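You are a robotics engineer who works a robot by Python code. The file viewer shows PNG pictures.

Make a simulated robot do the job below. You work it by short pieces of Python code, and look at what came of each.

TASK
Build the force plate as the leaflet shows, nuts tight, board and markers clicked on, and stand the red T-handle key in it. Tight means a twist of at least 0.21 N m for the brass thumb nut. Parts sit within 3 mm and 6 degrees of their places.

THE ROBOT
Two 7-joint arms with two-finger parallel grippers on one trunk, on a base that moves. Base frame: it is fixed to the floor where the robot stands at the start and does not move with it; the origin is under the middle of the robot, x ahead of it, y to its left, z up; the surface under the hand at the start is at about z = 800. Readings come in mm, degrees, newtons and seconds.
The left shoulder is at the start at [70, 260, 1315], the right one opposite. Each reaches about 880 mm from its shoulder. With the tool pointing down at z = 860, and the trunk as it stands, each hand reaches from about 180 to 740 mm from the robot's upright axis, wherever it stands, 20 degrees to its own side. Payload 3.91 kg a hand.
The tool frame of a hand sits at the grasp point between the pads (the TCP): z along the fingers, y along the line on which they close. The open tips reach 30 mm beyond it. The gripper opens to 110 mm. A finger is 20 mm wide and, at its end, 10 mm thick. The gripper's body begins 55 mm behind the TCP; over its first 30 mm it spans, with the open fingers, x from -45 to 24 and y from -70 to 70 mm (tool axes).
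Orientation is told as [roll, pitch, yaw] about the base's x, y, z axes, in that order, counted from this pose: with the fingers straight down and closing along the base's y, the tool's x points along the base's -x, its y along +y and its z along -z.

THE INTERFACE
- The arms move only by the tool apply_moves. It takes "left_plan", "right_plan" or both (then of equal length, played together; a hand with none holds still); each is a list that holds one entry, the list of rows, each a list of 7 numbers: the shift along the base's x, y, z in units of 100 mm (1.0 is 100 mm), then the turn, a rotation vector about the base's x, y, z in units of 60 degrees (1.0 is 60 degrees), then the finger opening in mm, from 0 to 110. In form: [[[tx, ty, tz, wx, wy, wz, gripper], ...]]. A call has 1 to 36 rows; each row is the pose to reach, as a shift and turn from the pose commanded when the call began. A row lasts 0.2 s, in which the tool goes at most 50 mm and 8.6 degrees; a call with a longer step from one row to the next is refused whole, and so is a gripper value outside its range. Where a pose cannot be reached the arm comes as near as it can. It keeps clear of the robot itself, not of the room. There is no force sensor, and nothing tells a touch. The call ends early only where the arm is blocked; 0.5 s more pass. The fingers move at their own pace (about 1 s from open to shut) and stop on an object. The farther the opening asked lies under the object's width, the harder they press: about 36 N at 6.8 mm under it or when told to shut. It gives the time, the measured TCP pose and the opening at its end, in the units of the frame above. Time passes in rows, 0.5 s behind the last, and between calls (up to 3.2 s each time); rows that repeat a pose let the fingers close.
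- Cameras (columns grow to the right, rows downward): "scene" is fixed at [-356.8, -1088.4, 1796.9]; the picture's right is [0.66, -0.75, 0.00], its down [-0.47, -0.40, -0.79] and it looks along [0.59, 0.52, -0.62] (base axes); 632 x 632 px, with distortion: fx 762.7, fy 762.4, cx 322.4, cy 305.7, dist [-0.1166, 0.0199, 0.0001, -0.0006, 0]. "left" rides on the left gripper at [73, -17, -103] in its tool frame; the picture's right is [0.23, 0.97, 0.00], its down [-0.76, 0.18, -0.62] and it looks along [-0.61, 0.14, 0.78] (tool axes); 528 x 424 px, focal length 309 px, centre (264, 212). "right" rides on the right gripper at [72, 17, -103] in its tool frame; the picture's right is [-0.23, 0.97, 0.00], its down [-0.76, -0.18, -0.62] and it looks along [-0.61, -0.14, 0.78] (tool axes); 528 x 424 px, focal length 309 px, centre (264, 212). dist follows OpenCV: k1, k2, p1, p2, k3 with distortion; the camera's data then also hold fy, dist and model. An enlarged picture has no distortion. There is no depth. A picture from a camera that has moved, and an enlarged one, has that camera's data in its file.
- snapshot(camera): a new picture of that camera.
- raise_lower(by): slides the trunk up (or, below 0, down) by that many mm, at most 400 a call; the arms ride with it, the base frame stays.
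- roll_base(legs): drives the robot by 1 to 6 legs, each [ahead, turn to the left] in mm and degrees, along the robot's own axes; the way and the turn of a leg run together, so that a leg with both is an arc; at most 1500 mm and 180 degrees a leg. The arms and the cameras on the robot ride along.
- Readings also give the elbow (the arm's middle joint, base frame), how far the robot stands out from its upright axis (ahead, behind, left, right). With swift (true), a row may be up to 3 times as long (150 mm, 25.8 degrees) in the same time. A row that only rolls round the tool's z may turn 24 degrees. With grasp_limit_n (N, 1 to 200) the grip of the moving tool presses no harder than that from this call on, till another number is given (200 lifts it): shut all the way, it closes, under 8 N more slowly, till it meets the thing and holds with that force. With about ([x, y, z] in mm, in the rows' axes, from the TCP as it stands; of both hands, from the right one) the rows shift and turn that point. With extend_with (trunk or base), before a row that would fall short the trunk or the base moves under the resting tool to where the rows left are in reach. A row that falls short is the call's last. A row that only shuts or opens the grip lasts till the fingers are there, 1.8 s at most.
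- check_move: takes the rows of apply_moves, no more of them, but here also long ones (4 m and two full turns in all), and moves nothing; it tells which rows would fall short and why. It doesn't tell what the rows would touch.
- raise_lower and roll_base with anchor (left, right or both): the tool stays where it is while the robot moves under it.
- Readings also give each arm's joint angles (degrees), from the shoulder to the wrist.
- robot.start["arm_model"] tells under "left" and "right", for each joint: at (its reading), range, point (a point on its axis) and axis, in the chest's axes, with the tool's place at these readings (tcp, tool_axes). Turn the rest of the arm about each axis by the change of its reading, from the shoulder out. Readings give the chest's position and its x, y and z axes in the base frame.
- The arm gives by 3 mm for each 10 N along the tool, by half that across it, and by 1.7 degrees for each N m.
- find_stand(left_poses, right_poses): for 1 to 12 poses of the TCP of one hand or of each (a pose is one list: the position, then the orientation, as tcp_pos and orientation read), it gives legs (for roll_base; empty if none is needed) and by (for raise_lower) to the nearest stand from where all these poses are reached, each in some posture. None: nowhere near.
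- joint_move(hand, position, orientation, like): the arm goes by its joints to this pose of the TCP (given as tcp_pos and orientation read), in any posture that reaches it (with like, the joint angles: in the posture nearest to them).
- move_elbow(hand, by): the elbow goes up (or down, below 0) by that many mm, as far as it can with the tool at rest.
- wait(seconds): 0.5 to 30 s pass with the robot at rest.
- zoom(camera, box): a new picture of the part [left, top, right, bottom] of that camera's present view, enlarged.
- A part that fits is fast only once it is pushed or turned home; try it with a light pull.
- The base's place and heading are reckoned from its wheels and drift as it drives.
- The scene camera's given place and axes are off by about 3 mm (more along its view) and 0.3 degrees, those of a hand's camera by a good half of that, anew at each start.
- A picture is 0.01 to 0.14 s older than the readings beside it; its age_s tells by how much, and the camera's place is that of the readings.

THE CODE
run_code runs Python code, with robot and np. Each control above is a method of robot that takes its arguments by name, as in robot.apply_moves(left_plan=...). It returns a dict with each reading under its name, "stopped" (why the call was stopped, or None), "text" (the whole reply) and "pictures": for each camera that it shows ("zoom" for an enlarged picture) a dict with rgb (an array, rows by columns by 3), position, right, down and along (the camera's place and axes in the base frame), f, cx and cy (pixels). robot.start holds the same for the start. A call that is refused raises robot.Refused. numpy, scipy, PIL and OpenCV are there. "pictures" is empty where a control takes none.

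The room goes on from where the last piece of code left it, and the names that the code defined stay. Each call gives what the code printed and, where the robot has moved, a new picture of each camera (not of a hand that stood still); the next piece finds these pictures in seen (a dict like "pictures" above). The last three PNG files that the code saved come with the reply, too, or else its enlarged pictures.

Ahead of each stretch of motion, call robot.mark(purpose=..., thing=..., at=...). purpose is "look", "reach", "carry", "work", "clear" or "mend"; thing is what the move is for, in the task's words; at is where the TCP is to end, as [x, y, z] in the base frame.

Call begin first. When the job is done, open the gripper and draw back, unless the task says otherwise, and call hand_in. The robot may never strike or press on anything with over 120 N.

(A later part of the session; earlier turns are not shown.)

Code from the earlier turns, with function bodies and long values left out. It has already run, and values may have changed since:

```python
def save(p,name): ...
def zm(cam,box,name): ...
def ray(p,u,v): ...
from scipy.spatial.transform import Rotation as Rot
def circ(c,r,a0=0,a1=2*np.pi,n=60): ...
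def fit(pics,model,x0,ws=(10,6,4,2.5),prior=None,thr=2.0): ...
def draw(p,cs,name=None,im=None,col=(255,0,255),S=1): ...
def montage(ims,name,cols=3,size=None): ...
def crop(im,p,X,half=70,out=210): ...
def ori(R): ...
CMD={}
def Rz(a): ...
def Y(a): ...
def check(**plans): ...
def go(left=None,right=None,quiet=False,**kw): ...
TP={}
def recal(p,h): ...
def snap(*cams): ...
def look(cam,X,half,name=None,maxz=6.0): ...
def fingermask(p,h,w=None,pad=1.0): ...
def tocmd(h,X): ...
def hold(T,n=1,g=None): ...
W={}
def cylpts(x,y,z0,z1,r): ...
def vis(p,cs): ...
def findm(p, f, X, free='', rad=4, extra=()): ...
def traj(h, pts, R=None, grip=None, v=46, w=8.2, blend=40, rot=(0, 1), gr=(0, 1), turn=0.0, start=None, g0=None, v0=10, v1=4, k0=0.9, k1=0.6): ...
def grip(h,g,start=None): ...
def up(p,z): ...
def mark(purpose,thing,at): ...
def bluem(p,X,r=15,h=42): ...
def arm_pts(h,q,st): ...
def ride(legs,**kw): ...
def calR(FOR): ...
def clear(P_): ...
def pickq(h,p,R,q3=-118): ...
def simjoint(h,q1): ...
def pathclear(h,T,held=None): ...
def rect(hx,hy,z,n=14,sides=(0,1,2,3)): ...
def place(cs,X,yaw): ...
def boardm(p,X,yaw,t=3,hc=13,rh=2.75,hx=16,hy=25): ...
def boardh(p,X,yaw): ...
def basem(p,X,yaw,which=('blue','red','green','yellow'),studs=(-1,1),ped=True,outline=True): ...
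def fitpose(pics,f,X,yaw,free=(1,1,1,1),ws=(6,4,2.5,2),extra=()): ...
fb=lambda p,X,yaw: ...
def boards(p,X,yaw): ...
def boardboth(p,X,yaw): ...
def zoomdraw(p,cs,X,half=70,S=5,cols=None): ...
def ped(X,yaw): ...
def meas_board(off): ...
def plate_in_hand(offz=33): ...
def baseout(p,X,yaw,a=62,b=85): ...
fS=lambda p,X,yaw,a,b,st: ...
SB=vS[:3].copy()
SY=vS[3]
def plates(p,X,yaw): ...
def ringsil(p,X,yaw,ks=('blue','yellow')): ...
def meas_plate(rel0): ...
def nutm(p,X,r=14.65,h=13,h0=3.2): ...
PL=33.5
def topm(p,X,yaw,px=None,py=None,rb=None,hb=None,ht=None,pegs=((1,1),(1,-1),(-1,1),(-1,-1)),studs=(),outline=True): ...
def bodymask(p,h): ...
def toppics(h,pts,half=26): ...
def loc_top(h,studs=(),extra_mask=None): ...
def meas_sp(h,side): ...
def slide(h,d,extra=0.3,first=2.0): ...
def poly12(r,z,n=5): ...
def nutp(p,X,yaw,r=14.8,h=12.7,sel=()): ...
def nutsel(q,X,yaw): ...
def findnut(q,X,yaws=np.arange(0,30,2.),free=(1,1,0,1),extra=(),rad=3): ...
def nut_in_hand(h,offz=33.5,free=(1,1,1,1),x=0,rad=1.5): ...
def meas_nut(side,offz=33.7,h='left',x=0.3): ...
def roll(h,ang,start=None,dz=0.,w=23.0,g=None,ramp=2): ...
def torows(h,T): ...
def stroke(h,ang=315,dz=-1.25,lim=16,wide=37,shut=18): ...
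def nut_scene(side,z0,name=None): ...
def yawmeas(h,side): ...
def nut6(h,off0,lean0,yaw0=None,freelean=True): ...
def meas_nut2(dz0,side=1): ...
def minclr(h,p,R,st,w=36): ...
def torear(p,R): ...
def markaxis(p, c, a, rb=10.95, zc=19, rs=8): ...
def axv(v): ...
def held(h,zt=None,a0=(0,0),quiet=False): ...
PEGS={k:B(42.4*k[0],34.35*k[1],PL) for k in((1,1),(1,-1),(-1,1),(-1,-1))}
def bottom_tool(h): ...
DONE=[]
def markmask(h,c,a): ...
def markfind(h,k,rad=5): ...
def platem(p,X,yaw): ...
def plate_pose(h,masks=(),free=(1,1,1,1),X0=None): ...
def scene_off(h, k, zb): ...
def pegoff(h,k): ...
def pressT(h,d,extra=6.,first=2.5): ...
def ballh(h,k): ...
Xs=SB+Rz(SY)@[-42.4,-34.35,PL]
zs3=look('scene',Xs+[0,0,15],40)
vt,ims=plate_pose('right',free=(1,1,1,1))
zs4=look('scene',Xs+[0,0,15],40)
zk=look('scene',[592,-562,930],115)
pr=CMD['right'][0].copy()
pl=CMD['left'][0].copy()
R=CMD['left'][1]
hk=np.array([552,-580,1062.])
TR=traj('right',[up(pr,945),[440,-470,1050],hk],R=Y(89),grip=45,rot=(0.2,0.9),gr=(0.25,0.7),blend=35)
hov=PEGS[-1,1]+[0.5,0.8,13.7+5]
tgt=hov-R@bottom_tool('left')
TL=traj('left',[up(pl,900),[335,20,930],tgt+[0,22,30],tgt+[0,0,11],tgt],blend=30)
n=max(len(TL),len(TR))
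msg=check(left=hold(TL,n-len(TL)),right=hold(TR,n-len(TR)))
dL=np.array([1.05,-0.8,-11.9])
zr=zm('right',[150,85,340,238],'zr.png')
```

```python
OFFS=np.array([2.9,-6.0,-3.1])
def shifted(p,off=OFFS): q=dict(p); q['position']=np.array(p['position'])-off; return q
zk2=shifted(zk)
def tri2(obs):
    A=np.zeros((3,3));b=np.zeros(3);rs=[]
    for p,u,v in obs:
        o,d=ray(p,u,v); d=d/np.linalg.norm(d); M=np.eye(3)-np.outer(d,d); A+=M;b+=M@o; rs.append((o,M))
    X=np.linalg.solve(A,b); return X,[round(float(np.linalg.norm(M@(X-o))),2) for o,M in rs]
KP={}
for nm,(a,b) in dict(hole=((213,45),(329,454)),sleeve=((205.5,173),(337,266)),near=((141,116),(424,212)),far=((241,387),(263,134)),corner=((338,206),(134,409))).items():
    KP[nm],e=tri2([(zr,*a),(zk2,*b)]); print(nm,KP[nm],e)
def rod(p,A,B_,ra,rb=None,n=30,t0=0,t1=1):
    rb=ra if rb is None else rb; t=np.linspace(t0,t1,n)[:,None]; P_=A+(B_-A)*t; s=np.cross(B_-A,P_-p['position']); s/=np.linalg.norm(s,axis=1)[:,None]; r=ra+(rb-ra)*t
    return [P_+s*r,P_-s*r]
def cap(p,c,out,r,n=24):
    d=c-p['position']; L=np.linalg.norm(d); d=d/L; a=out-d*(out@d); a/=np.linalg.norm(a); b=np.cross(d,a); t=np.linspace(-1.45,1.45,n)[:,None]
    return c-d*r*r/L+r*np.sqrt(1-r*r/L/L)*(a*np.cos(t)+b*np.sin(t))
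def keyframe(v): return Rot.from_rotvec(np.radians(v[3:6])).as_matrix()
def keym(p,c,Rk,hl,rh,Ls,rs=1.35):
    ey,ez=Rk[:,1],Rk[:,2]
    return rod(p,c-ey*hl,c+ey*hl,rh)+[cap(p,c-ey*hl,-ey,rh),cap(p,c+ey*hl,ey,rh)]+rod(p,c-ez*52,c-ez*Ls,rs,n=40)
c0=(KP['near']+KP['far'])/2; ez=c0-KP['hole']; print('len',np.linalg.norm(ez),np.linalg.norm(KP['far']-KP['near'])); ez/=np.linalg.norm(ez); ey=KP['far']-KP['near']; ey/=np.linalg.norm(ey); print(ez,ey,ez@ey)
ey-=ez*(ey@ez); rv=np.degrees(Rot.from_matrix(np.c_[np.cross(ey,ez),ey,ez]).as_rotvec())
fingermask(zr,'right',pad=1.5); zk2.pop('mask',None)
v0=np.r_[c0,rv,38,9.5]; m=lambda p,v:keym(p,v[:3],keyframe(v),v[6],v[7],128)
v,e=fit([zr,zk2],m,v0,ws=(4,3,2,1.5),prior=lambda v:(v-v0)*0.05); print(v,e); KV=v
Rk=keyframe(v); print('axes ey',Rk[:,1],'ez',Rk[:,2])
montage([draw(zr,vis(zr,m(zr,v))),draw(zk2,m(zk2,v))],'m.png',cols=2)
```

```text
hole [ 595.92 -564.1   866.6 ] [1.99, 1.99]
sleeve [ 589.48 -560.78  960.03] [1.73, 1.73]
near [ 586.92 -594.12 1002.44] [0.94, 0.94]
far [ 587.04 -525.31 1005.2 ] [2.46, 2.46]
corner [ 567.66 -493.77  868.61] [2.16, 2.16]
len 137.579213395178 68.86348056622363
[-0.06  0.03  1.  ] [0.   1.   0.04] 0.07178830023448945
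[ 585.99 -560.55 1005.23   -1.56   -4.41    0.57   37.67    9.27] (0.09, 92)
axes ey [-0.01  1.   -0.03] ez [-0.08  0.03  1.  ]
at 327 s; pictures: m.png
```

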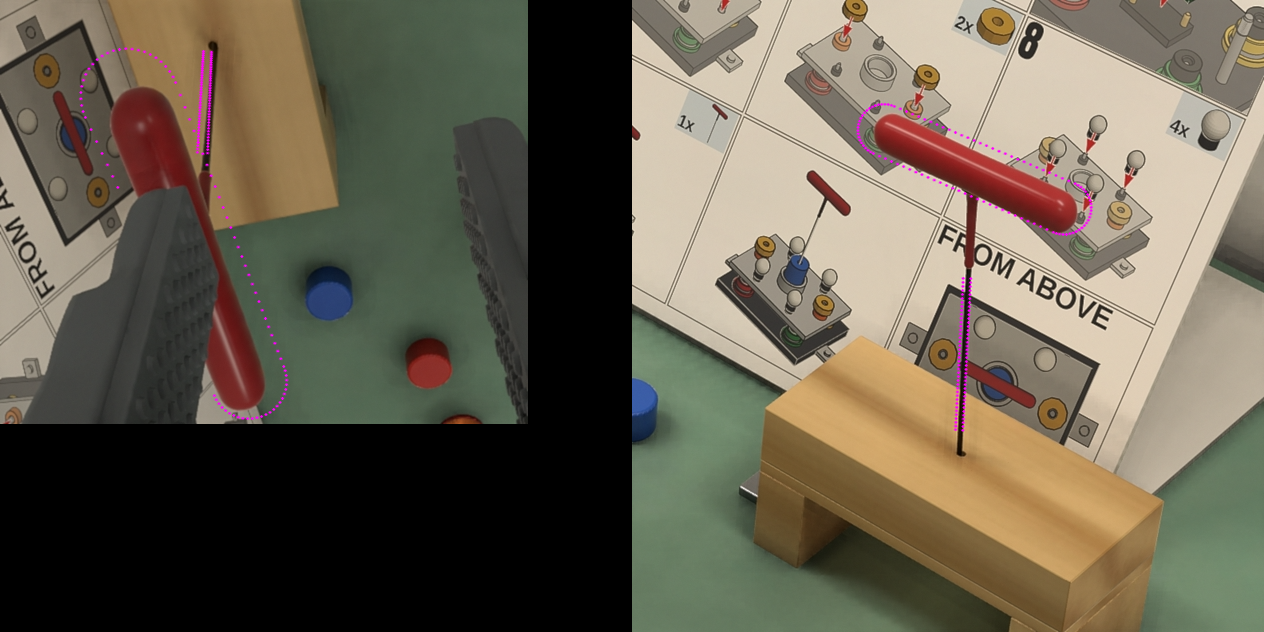

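```python
o1,d1=ray(zr,213,45); o2,d2=ray(zk2,329,454); nn=np.cross(d1,d2); nn/=np.linalg.norm(nn); gap=(o2-o1)@nn; print(nn,gap)
OFFK=OFFS+nn*gap; zk2=shifted(zk,OFFK); print(OFFK)
for nm,(a,b) in dict(hole=((213,45),(329,454)),sleeve=((205.5,173),(337,266)),near=((141,116),(425,212)),far=((241,387),(262,134)),corner=((338,206),(134,409))).items():
    KP[nm],e=tri2([(zr,*a),(zk2,*b)]); print(nm,KP[nm],e)
c0=(KP['near']+KP['far'])/2; ez=c0-KP['hole']; ez/=np.linalg.norm(ez); ey=KP['far']-KP['near']; ey/=np.linalg.norm(ey); print(ez,ey,ez@ey)
ey-=ez*(ey@ez); ey/=np.linalg.norm(ey); rv=np.degrees(Rot.from_matrix(np.c_[np.cross(ey,ez),ey,ez]).as_rotvec())
zk2['sc']=1
def m(p,v):
    o=v[8:11] if p.get('sc') else 0
    return keym(p,v[:3]+o,keyframe(v),v[6],v[7],132,rs=1.1)
v0=np.r_[c0,rv,34.5,6.5,0,0,0]
v,e=fit([zr,zk2],m,v0,ws=(10,7,4,2.5,1.5),prior=lambda v:np.r_[(v-v0)[:8]*0.05,v[8:]*0.5]); print(v,e); KV=v
Rk=keyframe(v); print('axes ey',Rk[:,1].round(3).tolist(),'ez',Rk[:,2].round(3).tolist())
montage([draw(zr,vis(zr,m(zr,v))),draw(zk2,m(zk2,v))],'m.png',cols=2)
```

```text
[ 0.28 -0.93 -0.22] 3.9867286532921318
[ 4.03 -9.72 -3.99]
hole [ 595.35 -562.24  867.05] [0.0, 0.0]
sleeve [ 589.46 -558.43  959.51] [0.23, 0.23]
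near [ 586.43 -592.42 1002.93] [0.9, 0.9]
far [ 588.45 -520.9  1002.49] [0.73, 0.73]
corner [ 567.69 -491.08  867.6 ] [0.27, 0.27]
[-0.06  0.04  1.  ] [ 0.03  1.   -0.01] 0.03326660580984606
[ 588.54 -555.43 1000.86   -2.43   -2.8    -3.02   35.9     7.16    0.31    0.18    0.29] (0.22, 179)
axes ey [0.054, 0.998, -0.041] ez [-0.048, 0.044, 0.998]
at 327 s; pictures: m.png
```

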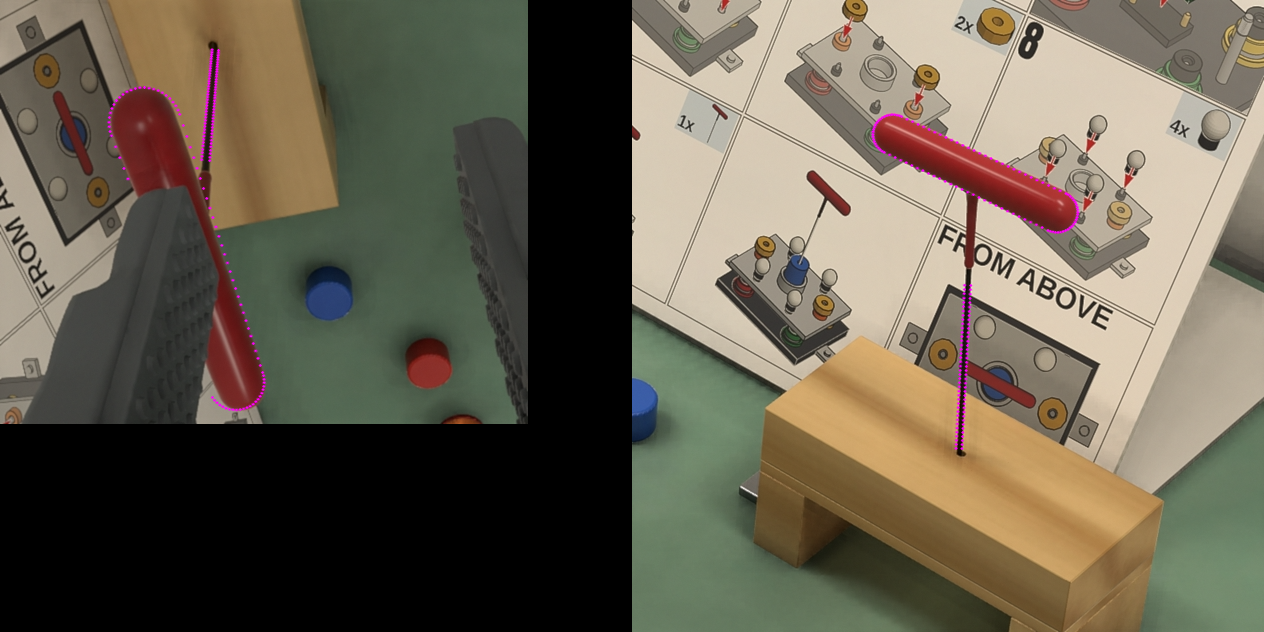

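```python
Rk=keyframe(KV); ck=KV[:3]; RK=Rk@Y(90); print(ori(RK))
gk=tocmd('right',ck+Rk[:,2]*15+[0.7,0,0])
TR=traj('right',[gk+Rk[:,2]*34,gk],R=RK,grip=36,blend=14,rot=(0,0.6),v=14,v0=8,v1=4)
TL=pressT('left',dL,extra=7.6,first=2); znL=CMD['left'][0][2]+dL[2]; print(znL,len(TL),len(TR))
Xs=SB+Rz(SY)@[-42.4,34.35,PL]
mark('work','white marker',CMD['left'][0]+dL)
go(left=hold(TL,1),right=TR)
r_=ballh('left',(-1,1)); snap('scene','right'); zs2=look('scene',Xs+[0,0,15],40)
zr=zm('right',[165,60,375,229],'zr.png'); recal(zr,'right'); zr['cam']='right'; fingermask(zr,'right',pad=1.5); bodymask(zr,'right')
montage([r_[1],crop(zs2['rgb'],zs2,Xs+[0,0,15],90,424),draw(zr,vis(zr,m(zr,KV)))],'m.png',cols=3)
```

```text
[-2.86  2.36 86.92]
888.3917404555402 7 7
left t 329.4 tcp [ 358.7 -287.3  888.8] [-0.2, 0.2, 178.0] err [ 1.56 -0.22  8.01] [ 0.19 -0.21  0.  ] open 20.0 q [66.4, -6.8, -122.8, 106.7, -68.2, -31.0, 21.4] elbow [493.5, -113.1, 1236.7]
right t 329.4 tcp [ 588.4 -556.4 1015.6] [-2.7, 2.3, 86.9] err [-0.36 -1.58 -0.73] [ 0.07  0.16 -0.03] open 35.6 q [90.6, 31.7, -118.1, 104.7, -64.5, -9.4, 75.7] elbow [508.7, -739.0, 1388.4]
ball - peg foot [ 0.65  0.   26.28] ball in tool [-0.01 -0.05 18.6 ] tcp-cmd [ 1.34 -0.32  8.29] plate [ 399.2  -322.94  844.2    -1.73]
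at 329 s; pictures: scene, right, left, zr.png, m.png
```

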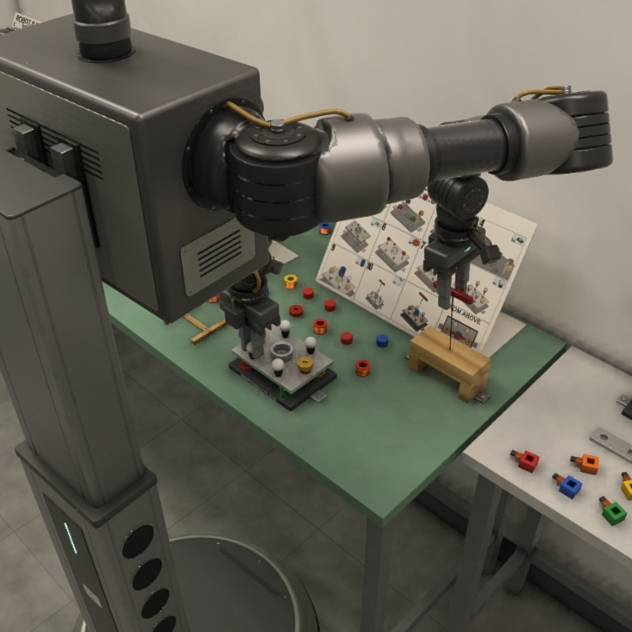

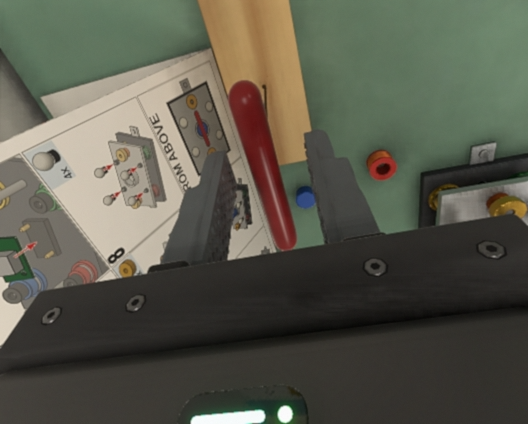

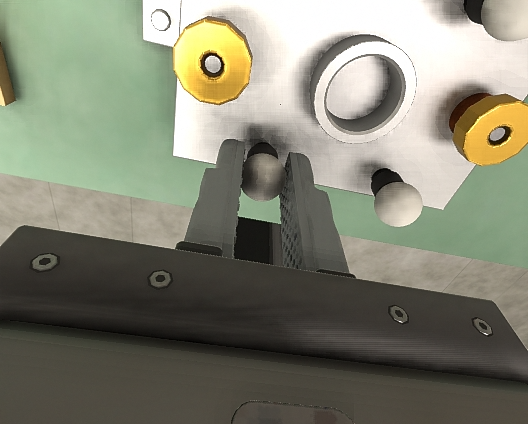

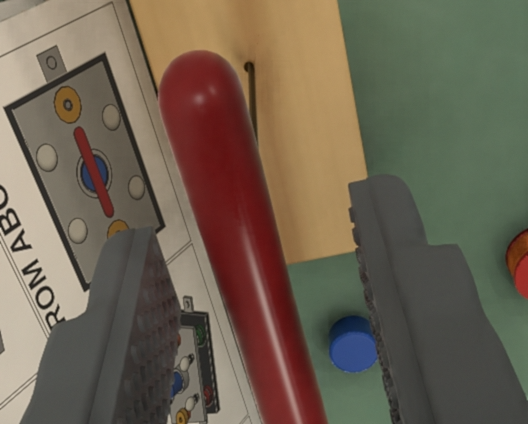

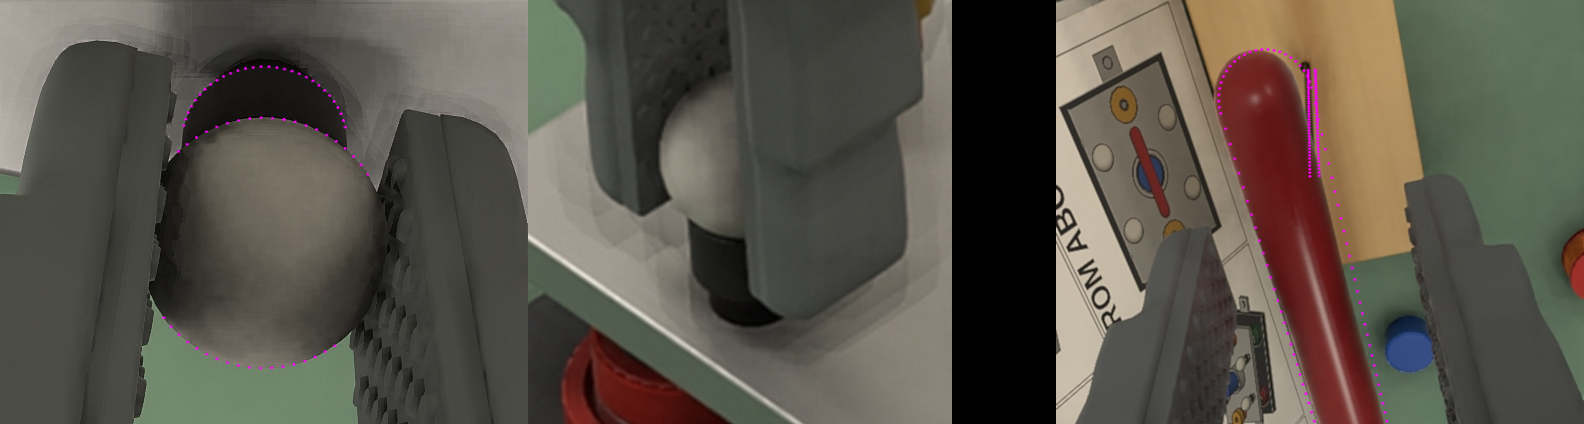

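```python
def ell_rod(p,c,Rk,hl,rx,rz,n=30):
    # capsule with an oval section: work in a space squeezed to a circle
    S_=np.diag([1/rx,1/rx,1/rz])@Rk.T; Si=np.linalg.inv(S_); q={'position':S_@(np.array(p['position'])-c)}; ey=np.array([0,1.,0]); h=hl/rx
    cs=rod(q,-ey*h,ey*h,1.,n=n)+[cap(q,-ey*h,-ey,1.),cap(q,ey*h,ey,1.)]
    return [x@Si.T+c for x in cs]
def keym2(p,c,Rk,hl,rx,rz,L0=52,Ls=132,rs=1.1):
    return ell_rod(p,c,Rk,hl,rx,rz)+rod(p,c-Rk[:,2]*L0,c-Rk[:,2]*Ls,rs,n=40)
zrw=zm('right',[140,60,390,261],'zr.png'); recal(zrw,'right'); zrw['cam']='right'; fingermask(zrw,'right',pad=1.5); bodymask(zrw,'right')
def m(p,v):
    if p.get('sc'): return keym2(p,v[:3]+v[9:12],keyframe(v),*v[6:9])
    return keym2(p,v[:3],keyframe(v),*v[6:9],L0=100)
v0=np.r_[KV[:3]+[1,0,0],KV[3:6],36.5,6,7.5,0,0,0]
v,e=fit([zrw,zk2],m,v0,ws=(8,6,4,2.5,1.5),prior=lambda v:np.r_[(v-v0)[:9]*0.05,v[9:]*0.3]); print(v,e); KV2=v
t,R=TP['right']; Rk=keyframe(v); print('centre in tool',R.T@(v[:3]-t),'ey in tool',(R.T@Rk[:,1]).round(3).tolist(),'ez',(R.T@Rk[:,2]).round(3).tolist())
montage([draw(zrw,vis(zrw,m(zrw,v))),draw(zk2,m(zk2,v))],'m.png',cols=2)
```

```text
[ 588.45 -557.04 1005.08   -2.07   -3.3    -2.2    36.15    6.15    7.98   -0.83    1.04   -2.85] (0.16, 209)
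centre in tool [ 0.69 -0.37 10.99] ey in tool [-1.0, 0.015, -0.007] ez [0.007, 0.01, -1.0]
at 329 s; pictures: zr.png, m.png
```

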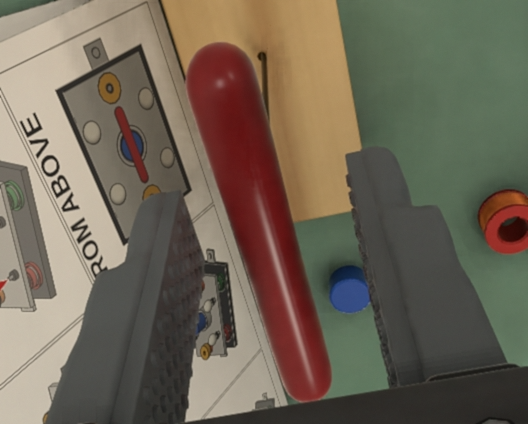

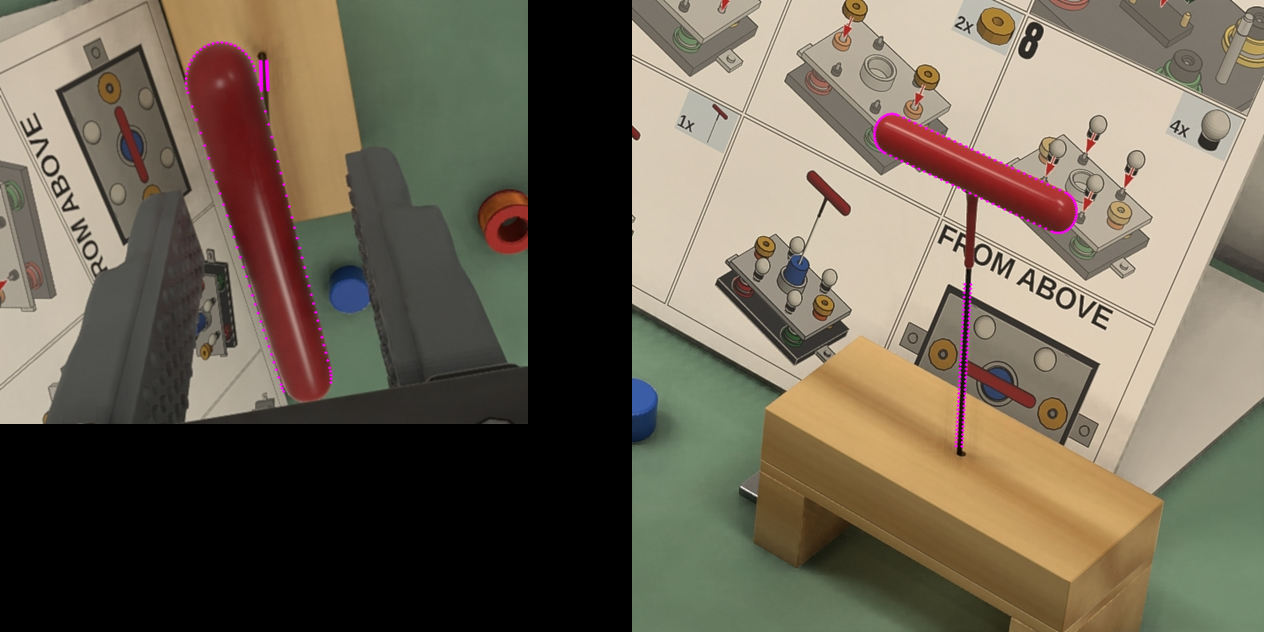

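```python
p0=CMD['left'][0].copy()
TL=traj('left',[up(p0,890.4)],v=4,v0=4,v1=1.5); TR=hold(grip('right',2),5)
mark('work','white marker',up(p0,888.8))
go(left=TL,right=TR)
r2=ballh('left',(-1,1)); snap('scene','right'); zs3=look('scene',Xs+[0,0,15],40)
zrw=zm('right',[140,60,390,261],'zr.png'); recal(zrw,'right'); zrw['cam']='right'; fingermask(zrw,'right',pad=1.5); bodymask(zrw,'right')
montage([r2[1],crop(zs2['rgb'],zs2,Xs+[0,0,15],90,424),crop(zs3['rgb'],zs3,Xs+[0,0,15],90,424)],'m.png',cols=3)
```

```text
left t 330.6 tcp [ 356.6 -286.9  889.7] [-0.2, 0.1, 178.1] err [-0.54  0.18 -0.7 ] [ 0.2  -0.11  0.1 ] open 20.0 q [66.6, -6.8, -122.7, 107.3, -68.5, -30.9, 22.1] elbow [494.5, -113.8, 1236.1]
right t 330.6 tcp [ 588.8 -556.5 1015.6] [-2.6, 2.4, 86.8] err [ 0.04 -1.68 -0.73] [-0.03  0.27 -0.14] open 10.9 q [90.7, 31.6, -118.0, 104.8, -64.7, -9.4, 75.9] elbow [508.7, -739.0, 1388.4]
ball - peg foot [-0.04 -0.28 27.4 ] ball in tool [-0.   -0.01 18.59] tcp-cmd [-0.23  0.59 -0.21] plate [ 398.31 -321.81  844.2    -1.75]
at 331 s; pictures: scene, right, zr.png, m.png
```

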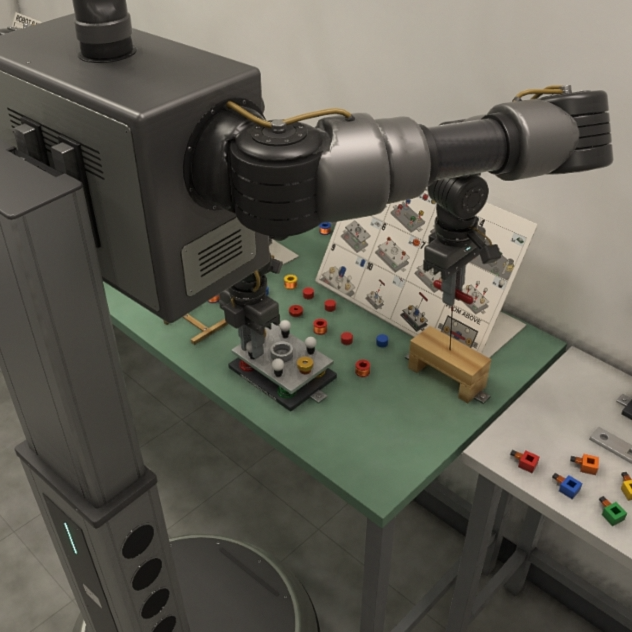

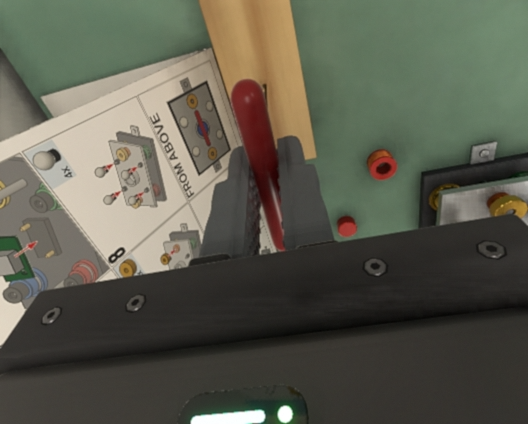

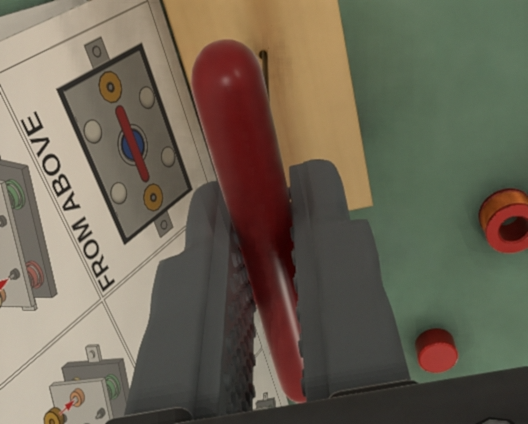

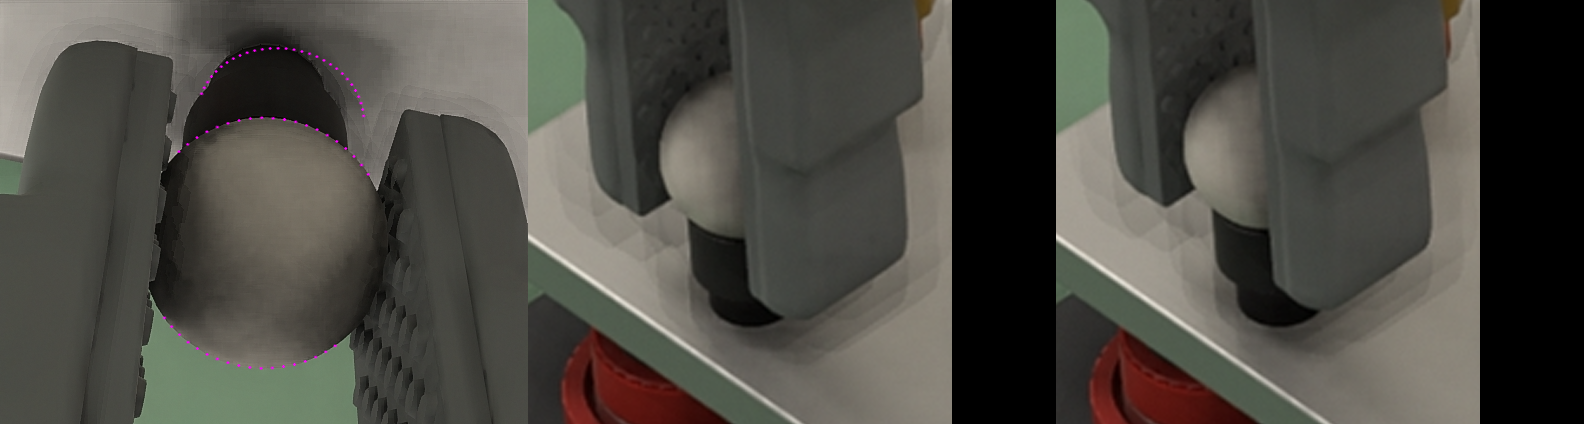

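```python
p0=CMD['left'][0].copy()
mark('mend','white marker',up(p0,888.5))
T=traj('left',[up(p0,900.5)],v=6,v0=5,v1=3); T=hold(T,1)
T+=traj('left',[up(p0,881.2)],start=T[-1],v=3.2,v0=3.2,v1=2); T=hold(T,1)
go(left=T)
r_=ballh('left',(-1,1)); snap('scene'); zs2=look('scene',Xs+[0,0,15],40)
p0=CMD['left'][0].copy()
mark('work','white marker',up(p0,888.5))
go(left=traj('left',[up(p0,890.8)],v=4,v0=4,v1=1.5))
r2=ballh('left',(-1,1)); snap('scene'); zs3=look('scene',Xs+[0,0,15],40)
montage([r2[1],crop(zs2['rgb'],zs2,Xs+[0,0,15],90,424),crop(zs3['rgb'],zs3,Xs+[0,0,15],90,424)],'m.png',cols=3)
```

```text
left t 333.1 tcp [ 357.2 -287.8  888.7] [-0.2, 0.2, 178.0] err [ 0.06 -0.72  7.5 ] [ 0.19 -0.21  0.  ] open 20.0 q [66.2, -6.6, -122.6, 106.6, -68.4, -31.0, 21.2] elbow [496.9, -113.0, 1236.0]
ball - peg foot [ 0.62 -0.01 26.28] ball in tool [-0.   -0.05 18.59] tcp-cmd [-0.62  0.35  7.87] plate [ 397.23 -322.3   844.2    -1.81]
left t 333.9 tcp [ 357.3 -287.7  888.7] [-0.2, 0.1, 178.1] err [ 0.16 -0.62 -2.1 ] [ 0.2  -0.11  0.1 ] open 20.0 q [66.3, -6.7, -122.6, 106.9, -68.6, -31.1, 21.6] elbow [495.7, -115.0, 1234.5]
ball - peg foot [ 0.66  0.02 26.35] ball in tool [ 0.01 -0.02 18.56] tcp-cmd [-0.53  0.44 -1.69] plate [ 397.29 -322.26  844.2    -1.79]
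at 334 s; pictures: scene, m.png
```

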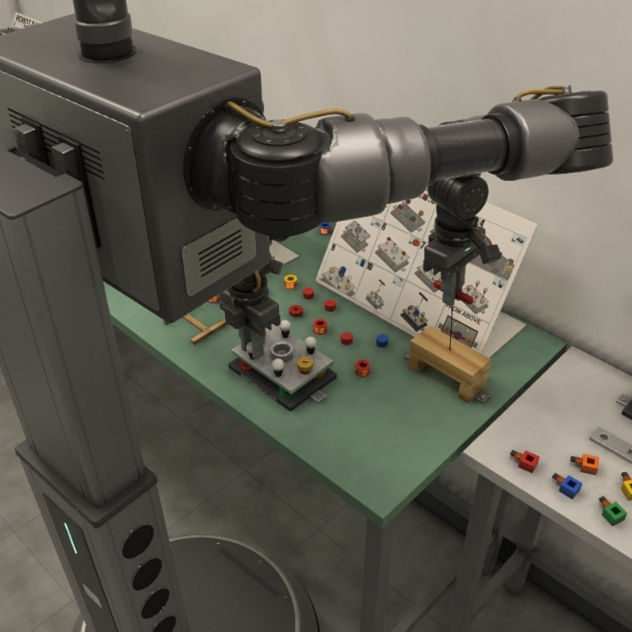

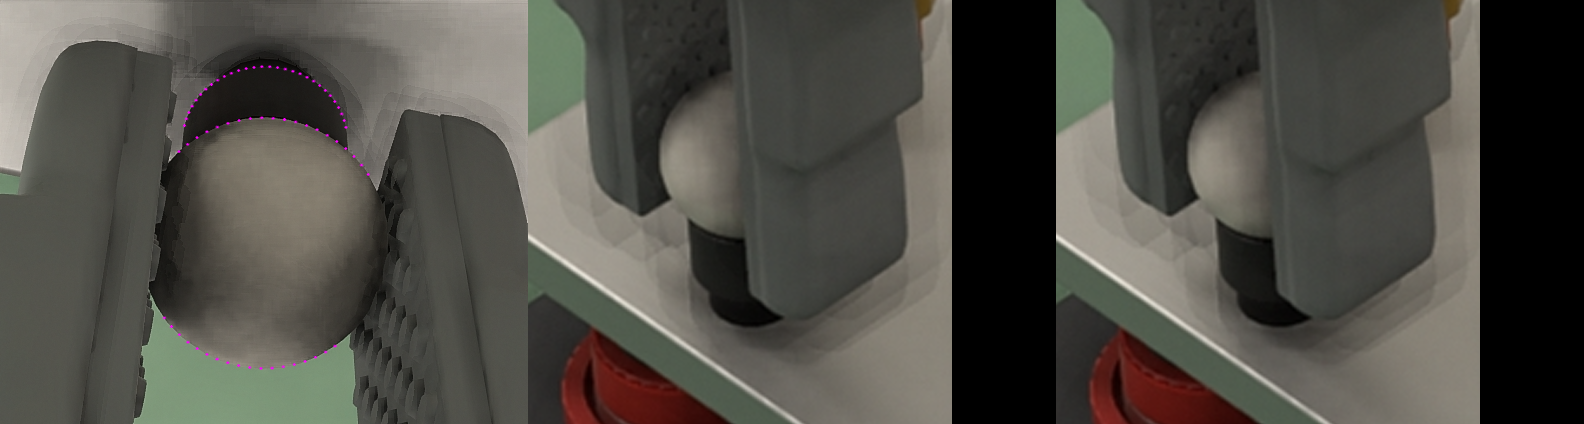

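```python
DONE.append((-1,1))
pl=CMD['left'][0].copy(); Rl0=CMD['left'][1]; pr=CMD['right'][0].copy(); Rr0=CMD['right'][1]
hc=W['cyl']+[0.5,1,24+30+14]
mark('clear','white marker',pl+[0,0,40]); go(left=grip('left',33),quiet=True)
TL=traj('left',[up(pl,945),hc+[-5,-40,75],hc+[0,0,25],hc],grip=46,gr=(0.15,0.6),blend=28)
TR=traj('right',[pr+keyframe(KV2)[:,2]*55],v=8,v0=3,k0=0.25,v1=4)
print(len(TL),len(TR),pathclear('left',TL))
mark('reach','blue cylinder',hc-[0,0,14]); go(left=TL,right=TR)
snap('scene','left','right')
q=bodymask(fingermask(look('left',W['cyl']+[0,0,28],36),'left'),'left')
Xc,e,i=findm(q,bluem,W['cyl'],rad=4); Xz,e2,i2=findm(q,bluem,Xc,'z',rad=0); print(Xc,e,Xz,e2); t,R=TP['left']; print(R.T@(Xz+[0,0,42]-t))
qh=look('left',Xc+[0,0,42],8)
zk3=look('scene',[592,-562,965],125)
montage([i2,qh['rgb'],zk3['rgb']],'m.png',cols=3)
```

```text
13 9 {'motor': 91, 'force': 270, 'wall': 351, 'key': 257, 'stand': 253, 'table': 38}
left t 337.8 tcp [415.7  38.9 865.8] [0.0, -0.1, 178.0] err [-0.01 -0.67 -1.6 ] [0.  0.1 0. ] open 46.1 q [66.6, 49.8, -122.6, 111.1, -45.1, -30.7, -40.0] elbow [389.9, 225.3, 1279.9]
right t 337.8 tcp [ 585.9 -552.2 1069.7] [-2.7, 2.3, 86.8] err [ 0.26  0.57 -1.5 ] [ 0.07  0.16 -0.13] open 10.9 q [97.8, 32.4, -117.3, 110.1, -67.9, -4.6, 80.0] elbow [502.5, -742.8, 1432.3]
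[415.33  40.35 799.4 ] (0.54, 61) [414.77  40.3  798.17] (0.13, 87)
[-0.8 -0.9 26.1]
at 338 s; pictures: scene, right, left, m.png
```

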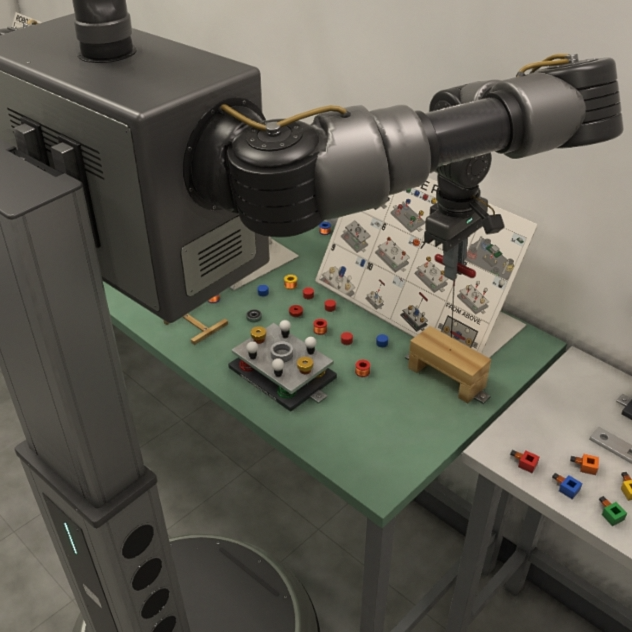

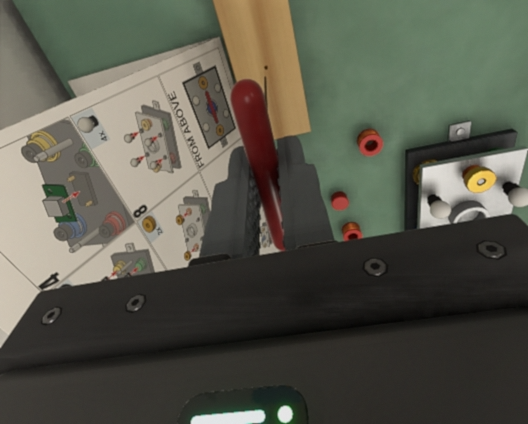

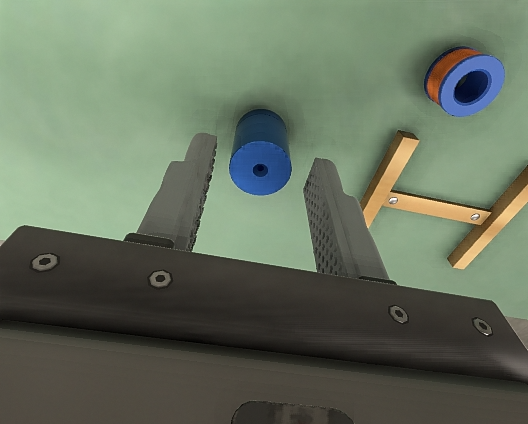

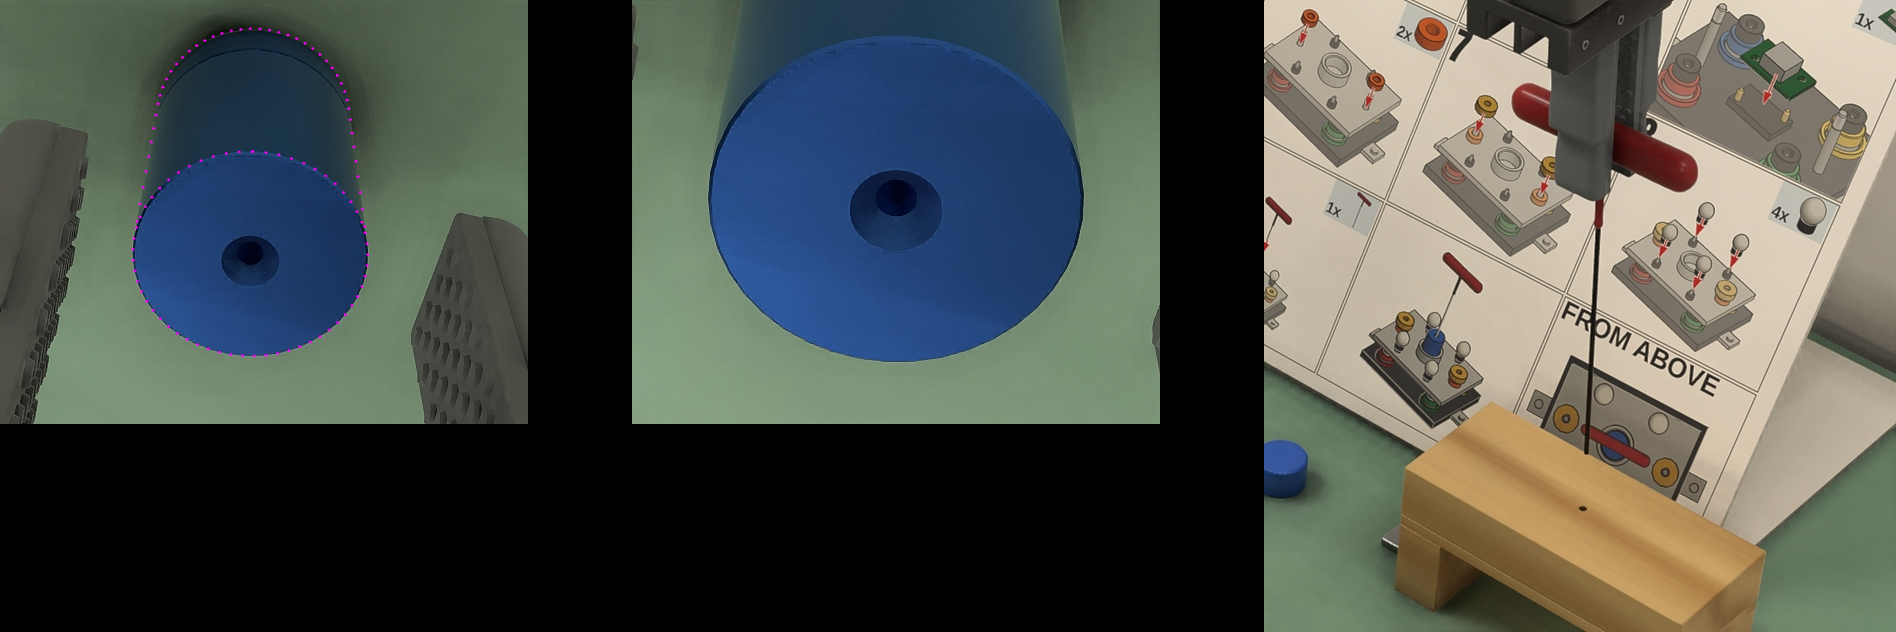

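```python
tg=tocmd('left',Xz+[0,0,54]); TL=hold(traj('left',[tg],v=8,v0=6,v1=3),1); TL+=grip('left',18,start=TL[-1])
go(left=TL); snap('left')
q=bodymask(fingermask(look('left',Xz+[0,0,28],36),'left',pad=0.5),'left')
Xg,e,i=findm(q,bluem,Xz,'z',rad=2); t,R=TP['left']; HC=R.T@(Xg-t); print(Xg,e,HC)
PC=np.array([398.2,-322.0,844.2]); R=CMD['left'][1]; pl=CMD['left'][0].copy()
tgt=PC+[0,0,16+6]-R@HC
TL=traj('left',[up(pl,925),[410,-60,955],tgt+[0,25,38],tgt+[0,0,22],tgt],blend=22)
print(len(TL),pathclear('left',TL),[p.round().tolist() for p,_,_ in TL]); print(check(left=TL))
montage([i],'m.png',cols=1)
```

```text
left t 339.5 tcp [415.5  40.2 851.7] [0.0, -0.1, 178.0] err [ 0.57 -0.31 -1.6 ] [0.  0.1 0. ] open 26.9 q [64.8, 49.2, -122.5, 108.5, -43.1, -30.4, -41.9] elbow [389.7, 226.7, 1274.3]
[414.91  40.01 798.08] (0.26, 60) [-1.2   0.03 54.21]
14 {'motor': 92, 'force': 239, 'wall': 350, 'key': 205, 'stand': 211, 'table': 38} [[415.0, 41.0, 868.0], [415.0, 41.0, 903.0], [414.0, 15.0, 933.0], [412.0, -27.0, 945.0], [410.0, -70.0, 955.0], [408.0, -113.0, 956.0], [406.0, -157.0, 956.0], [404.0, -201.0, 957.0], [402.0, -244.0, 958.0], [400.0, -287.0, 958.0], [399.0, -313.0, 948.0], [399.0, -321.0, 935.0], [399.0, -322.0, 926.0], [399.0, -322.0, 920.0]]
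every row is in reach
at 340 s; pictures: scene, left, m.png
```

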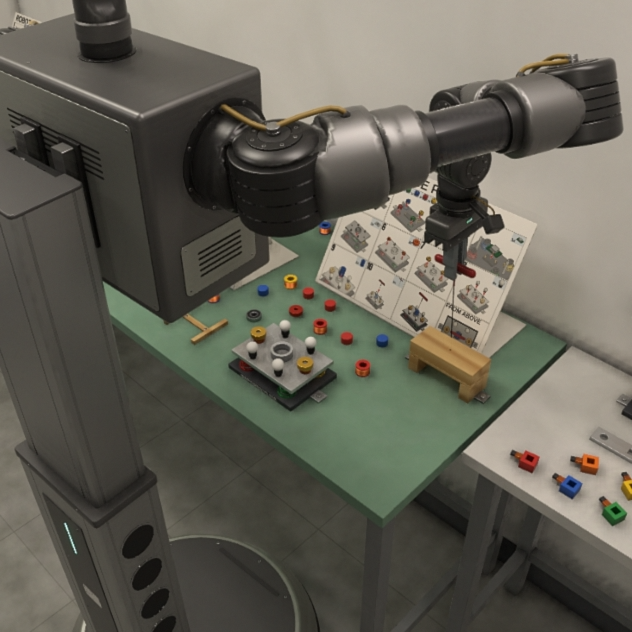

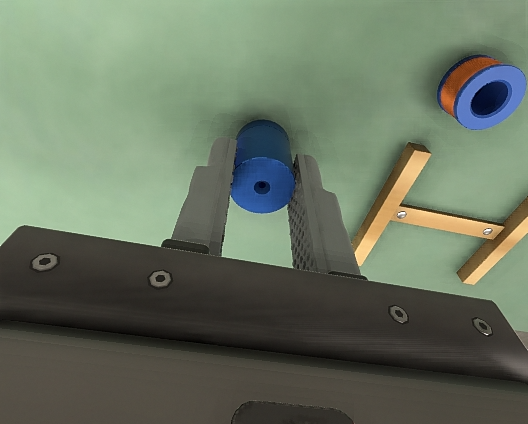

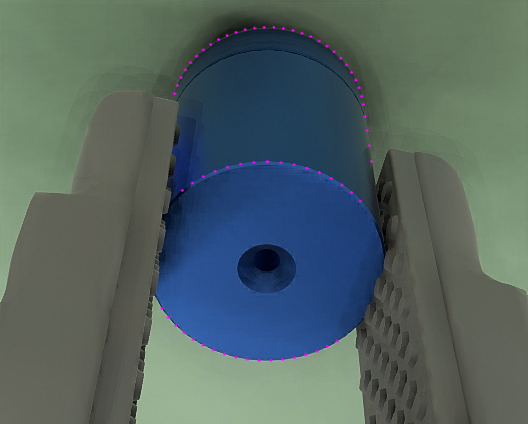

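```python
mark('carry','blue cylinder',tgt-[0,0,22]); go(left=TL)
snap('scene','left'); t,R=TP['left']; Xh=t+R@HC
q=bodymask(fingermask(look('left',Xh+[0,0,22],42),'left',pad=0.5),'left')
Xh,e,i=findm(q,bluem,Xh,'z',rad=1.5); print('cyl',Xh,e,R.T@(Xh-t))
vt,ims=plate_pose('left',[cylpts(Xh[0],Xh[1],Xh[2],Xh[2]+42,15.5)],free=(1,1,1,1)); print('ring - cyl',vt[:3]-Xh)
Xs=SB+Rz(SY)@[0,0,PL]; qs=look('scene',Xs+[0,0,30],55)
montage([i]+ims+[qs['rgb'][100:524,50:578]],'m.png',cols=3)
```

```text
left t 342.7 tcp [ 399.6 -323.1  919.3] [-0.1, -0.1, 178.0] err [ 0.2  -1.09 -1.11] [ 0.1  0.1 -0. ] open 26.9 q [71.8, -9.8, -118.9, 101.2, -68.2, -22.4, 18.3] elbow [505.1, -133.8, 1271.9]
cyl [ 397.98 -322.79  864.57] (0.35, 57) [-1.56  0.08 54.59]
plate [ 398.6  -321.12  842.87   -1.77] (0.52, 162)
ring - cyl [  0.62   1.68 -21.71]
at 343 s; pictures: scene, left, m.png
```

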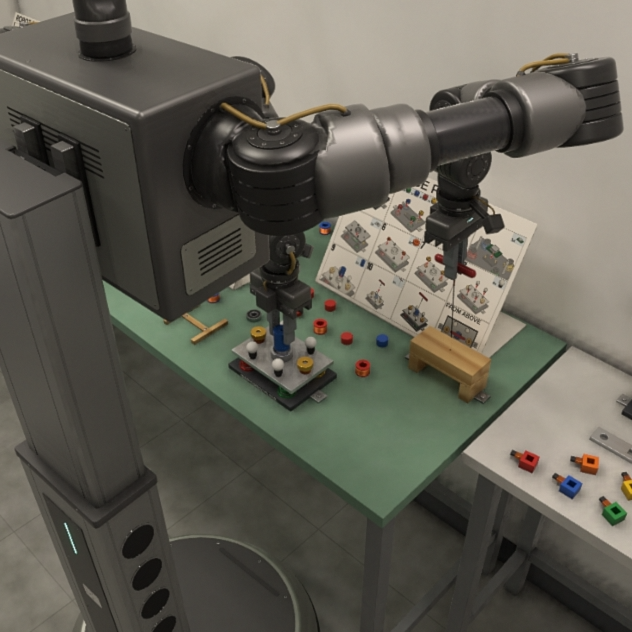

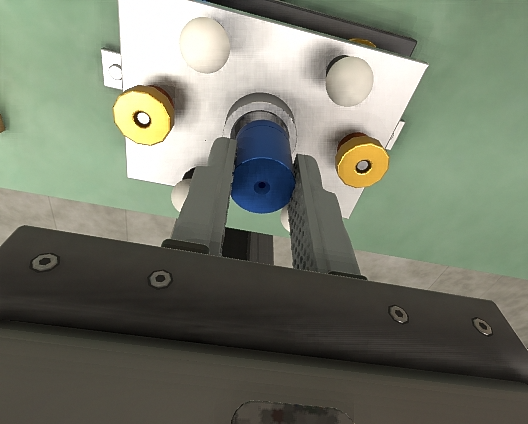

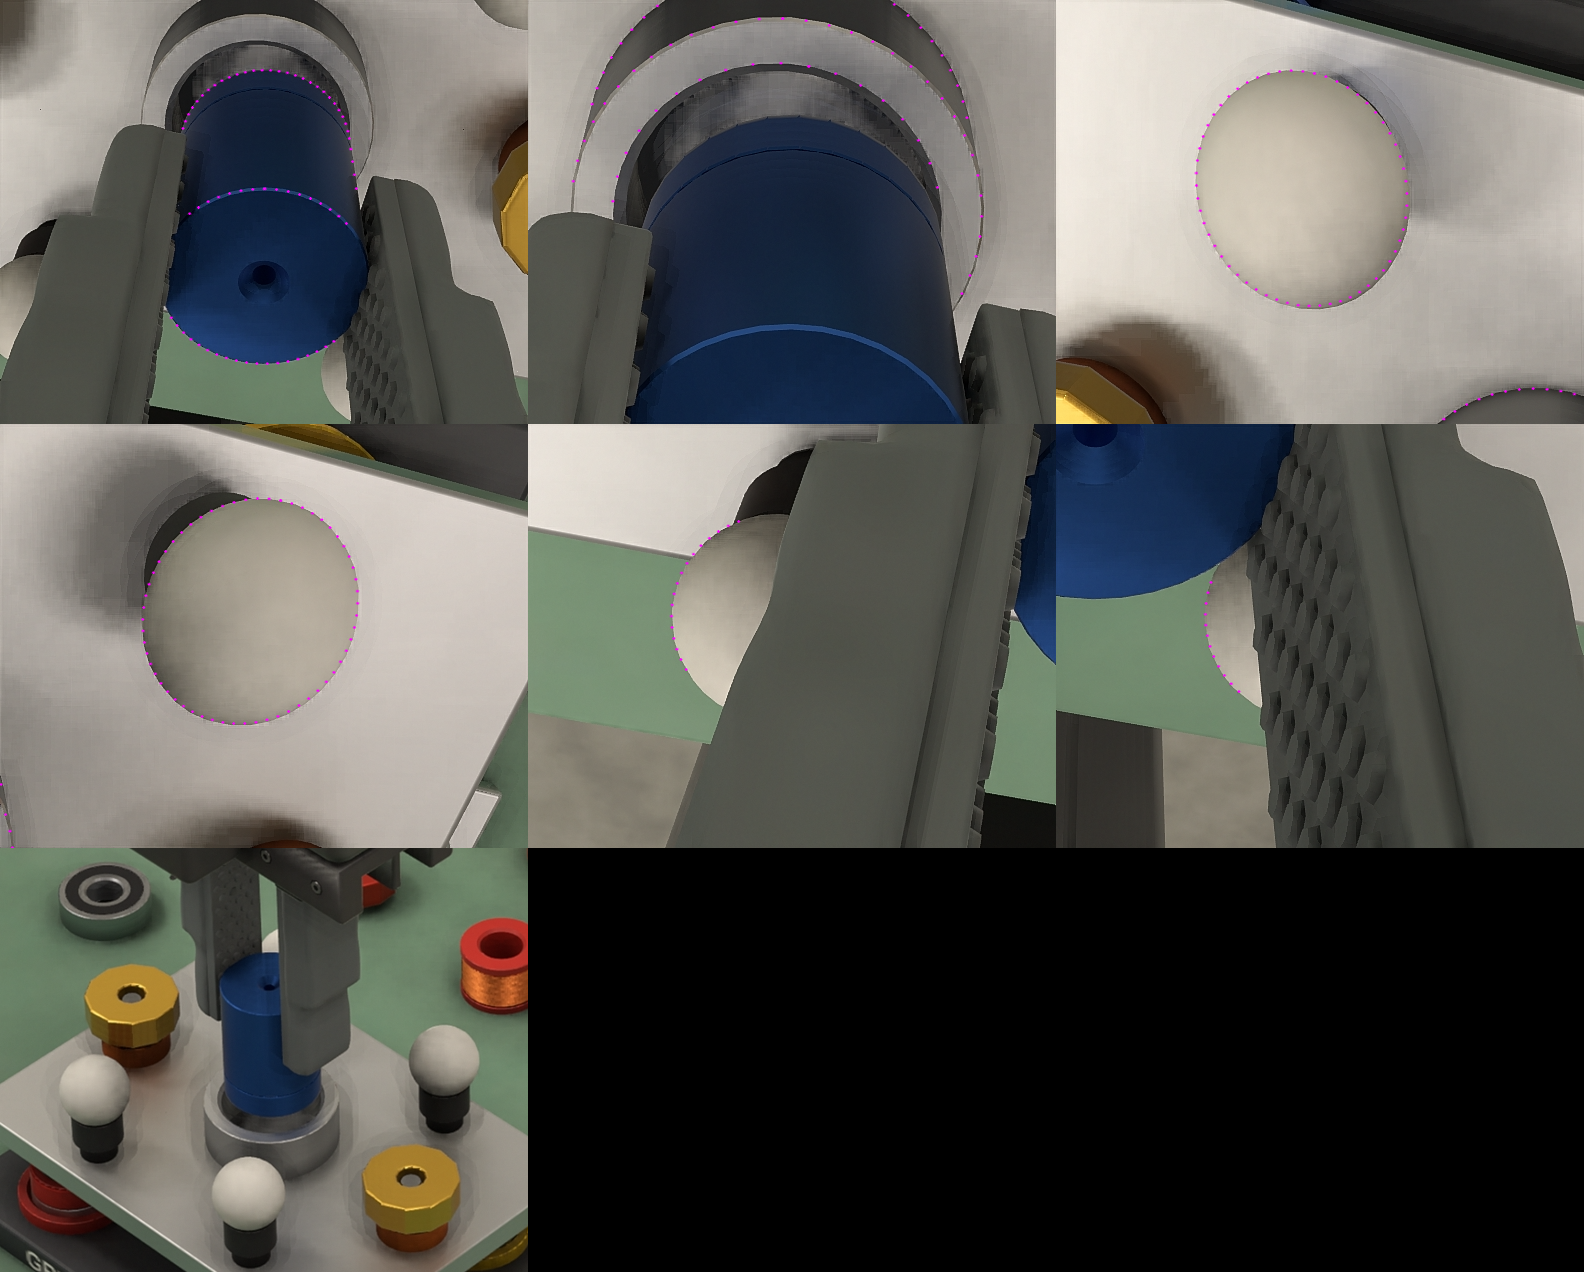

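```python
qs=look('scene',Xs+[0,0,30],40)
def ringm(p,X):
    ph=np.arctan2(p['position'][1]-X[1],p['position'][0]-X[0]); return [circ(X+[0,0,15.7],21,ph-2.0,ph+2.0,50),circ(X+[0,0,15.9],16.8,ph-1.6,ph+1.6,40),circ(X,21,ph-1.4,ph-0.75,12),circ(X,21,ph+0.35,ph+1.4,16)]
Xr,e,i1=findm(qs,ringm,Xs,rad=2); 
def cylm(p,X):
    ph=np.arctan2(p['position'][1]-X[1],p['position'][0]-X[0]); s=rod(p,X+[0,0,1],X+[0,0,41],15)
    return [circ(X+[0,0,.4],15,ph-1.4,ph+1.4,40),circ(X+[0,0,41.7],15,ph-2.9,ph+0.1,40),s[0],s[1][:10]]
Xq,e2,i2=findm(qs,cylm,Xr+[0,0,21.2],rad=2.5); print('ring - cyl (scene)',Xr-Xq,e,e2)
montage([i1,i2],'m.png',cols=2)
```

```text
ring - cyl (scene) [ -0.17   0.84 -21.2 ] (0.25, 89) (0.36, 89)
at 343 s; pictures: m.png
```

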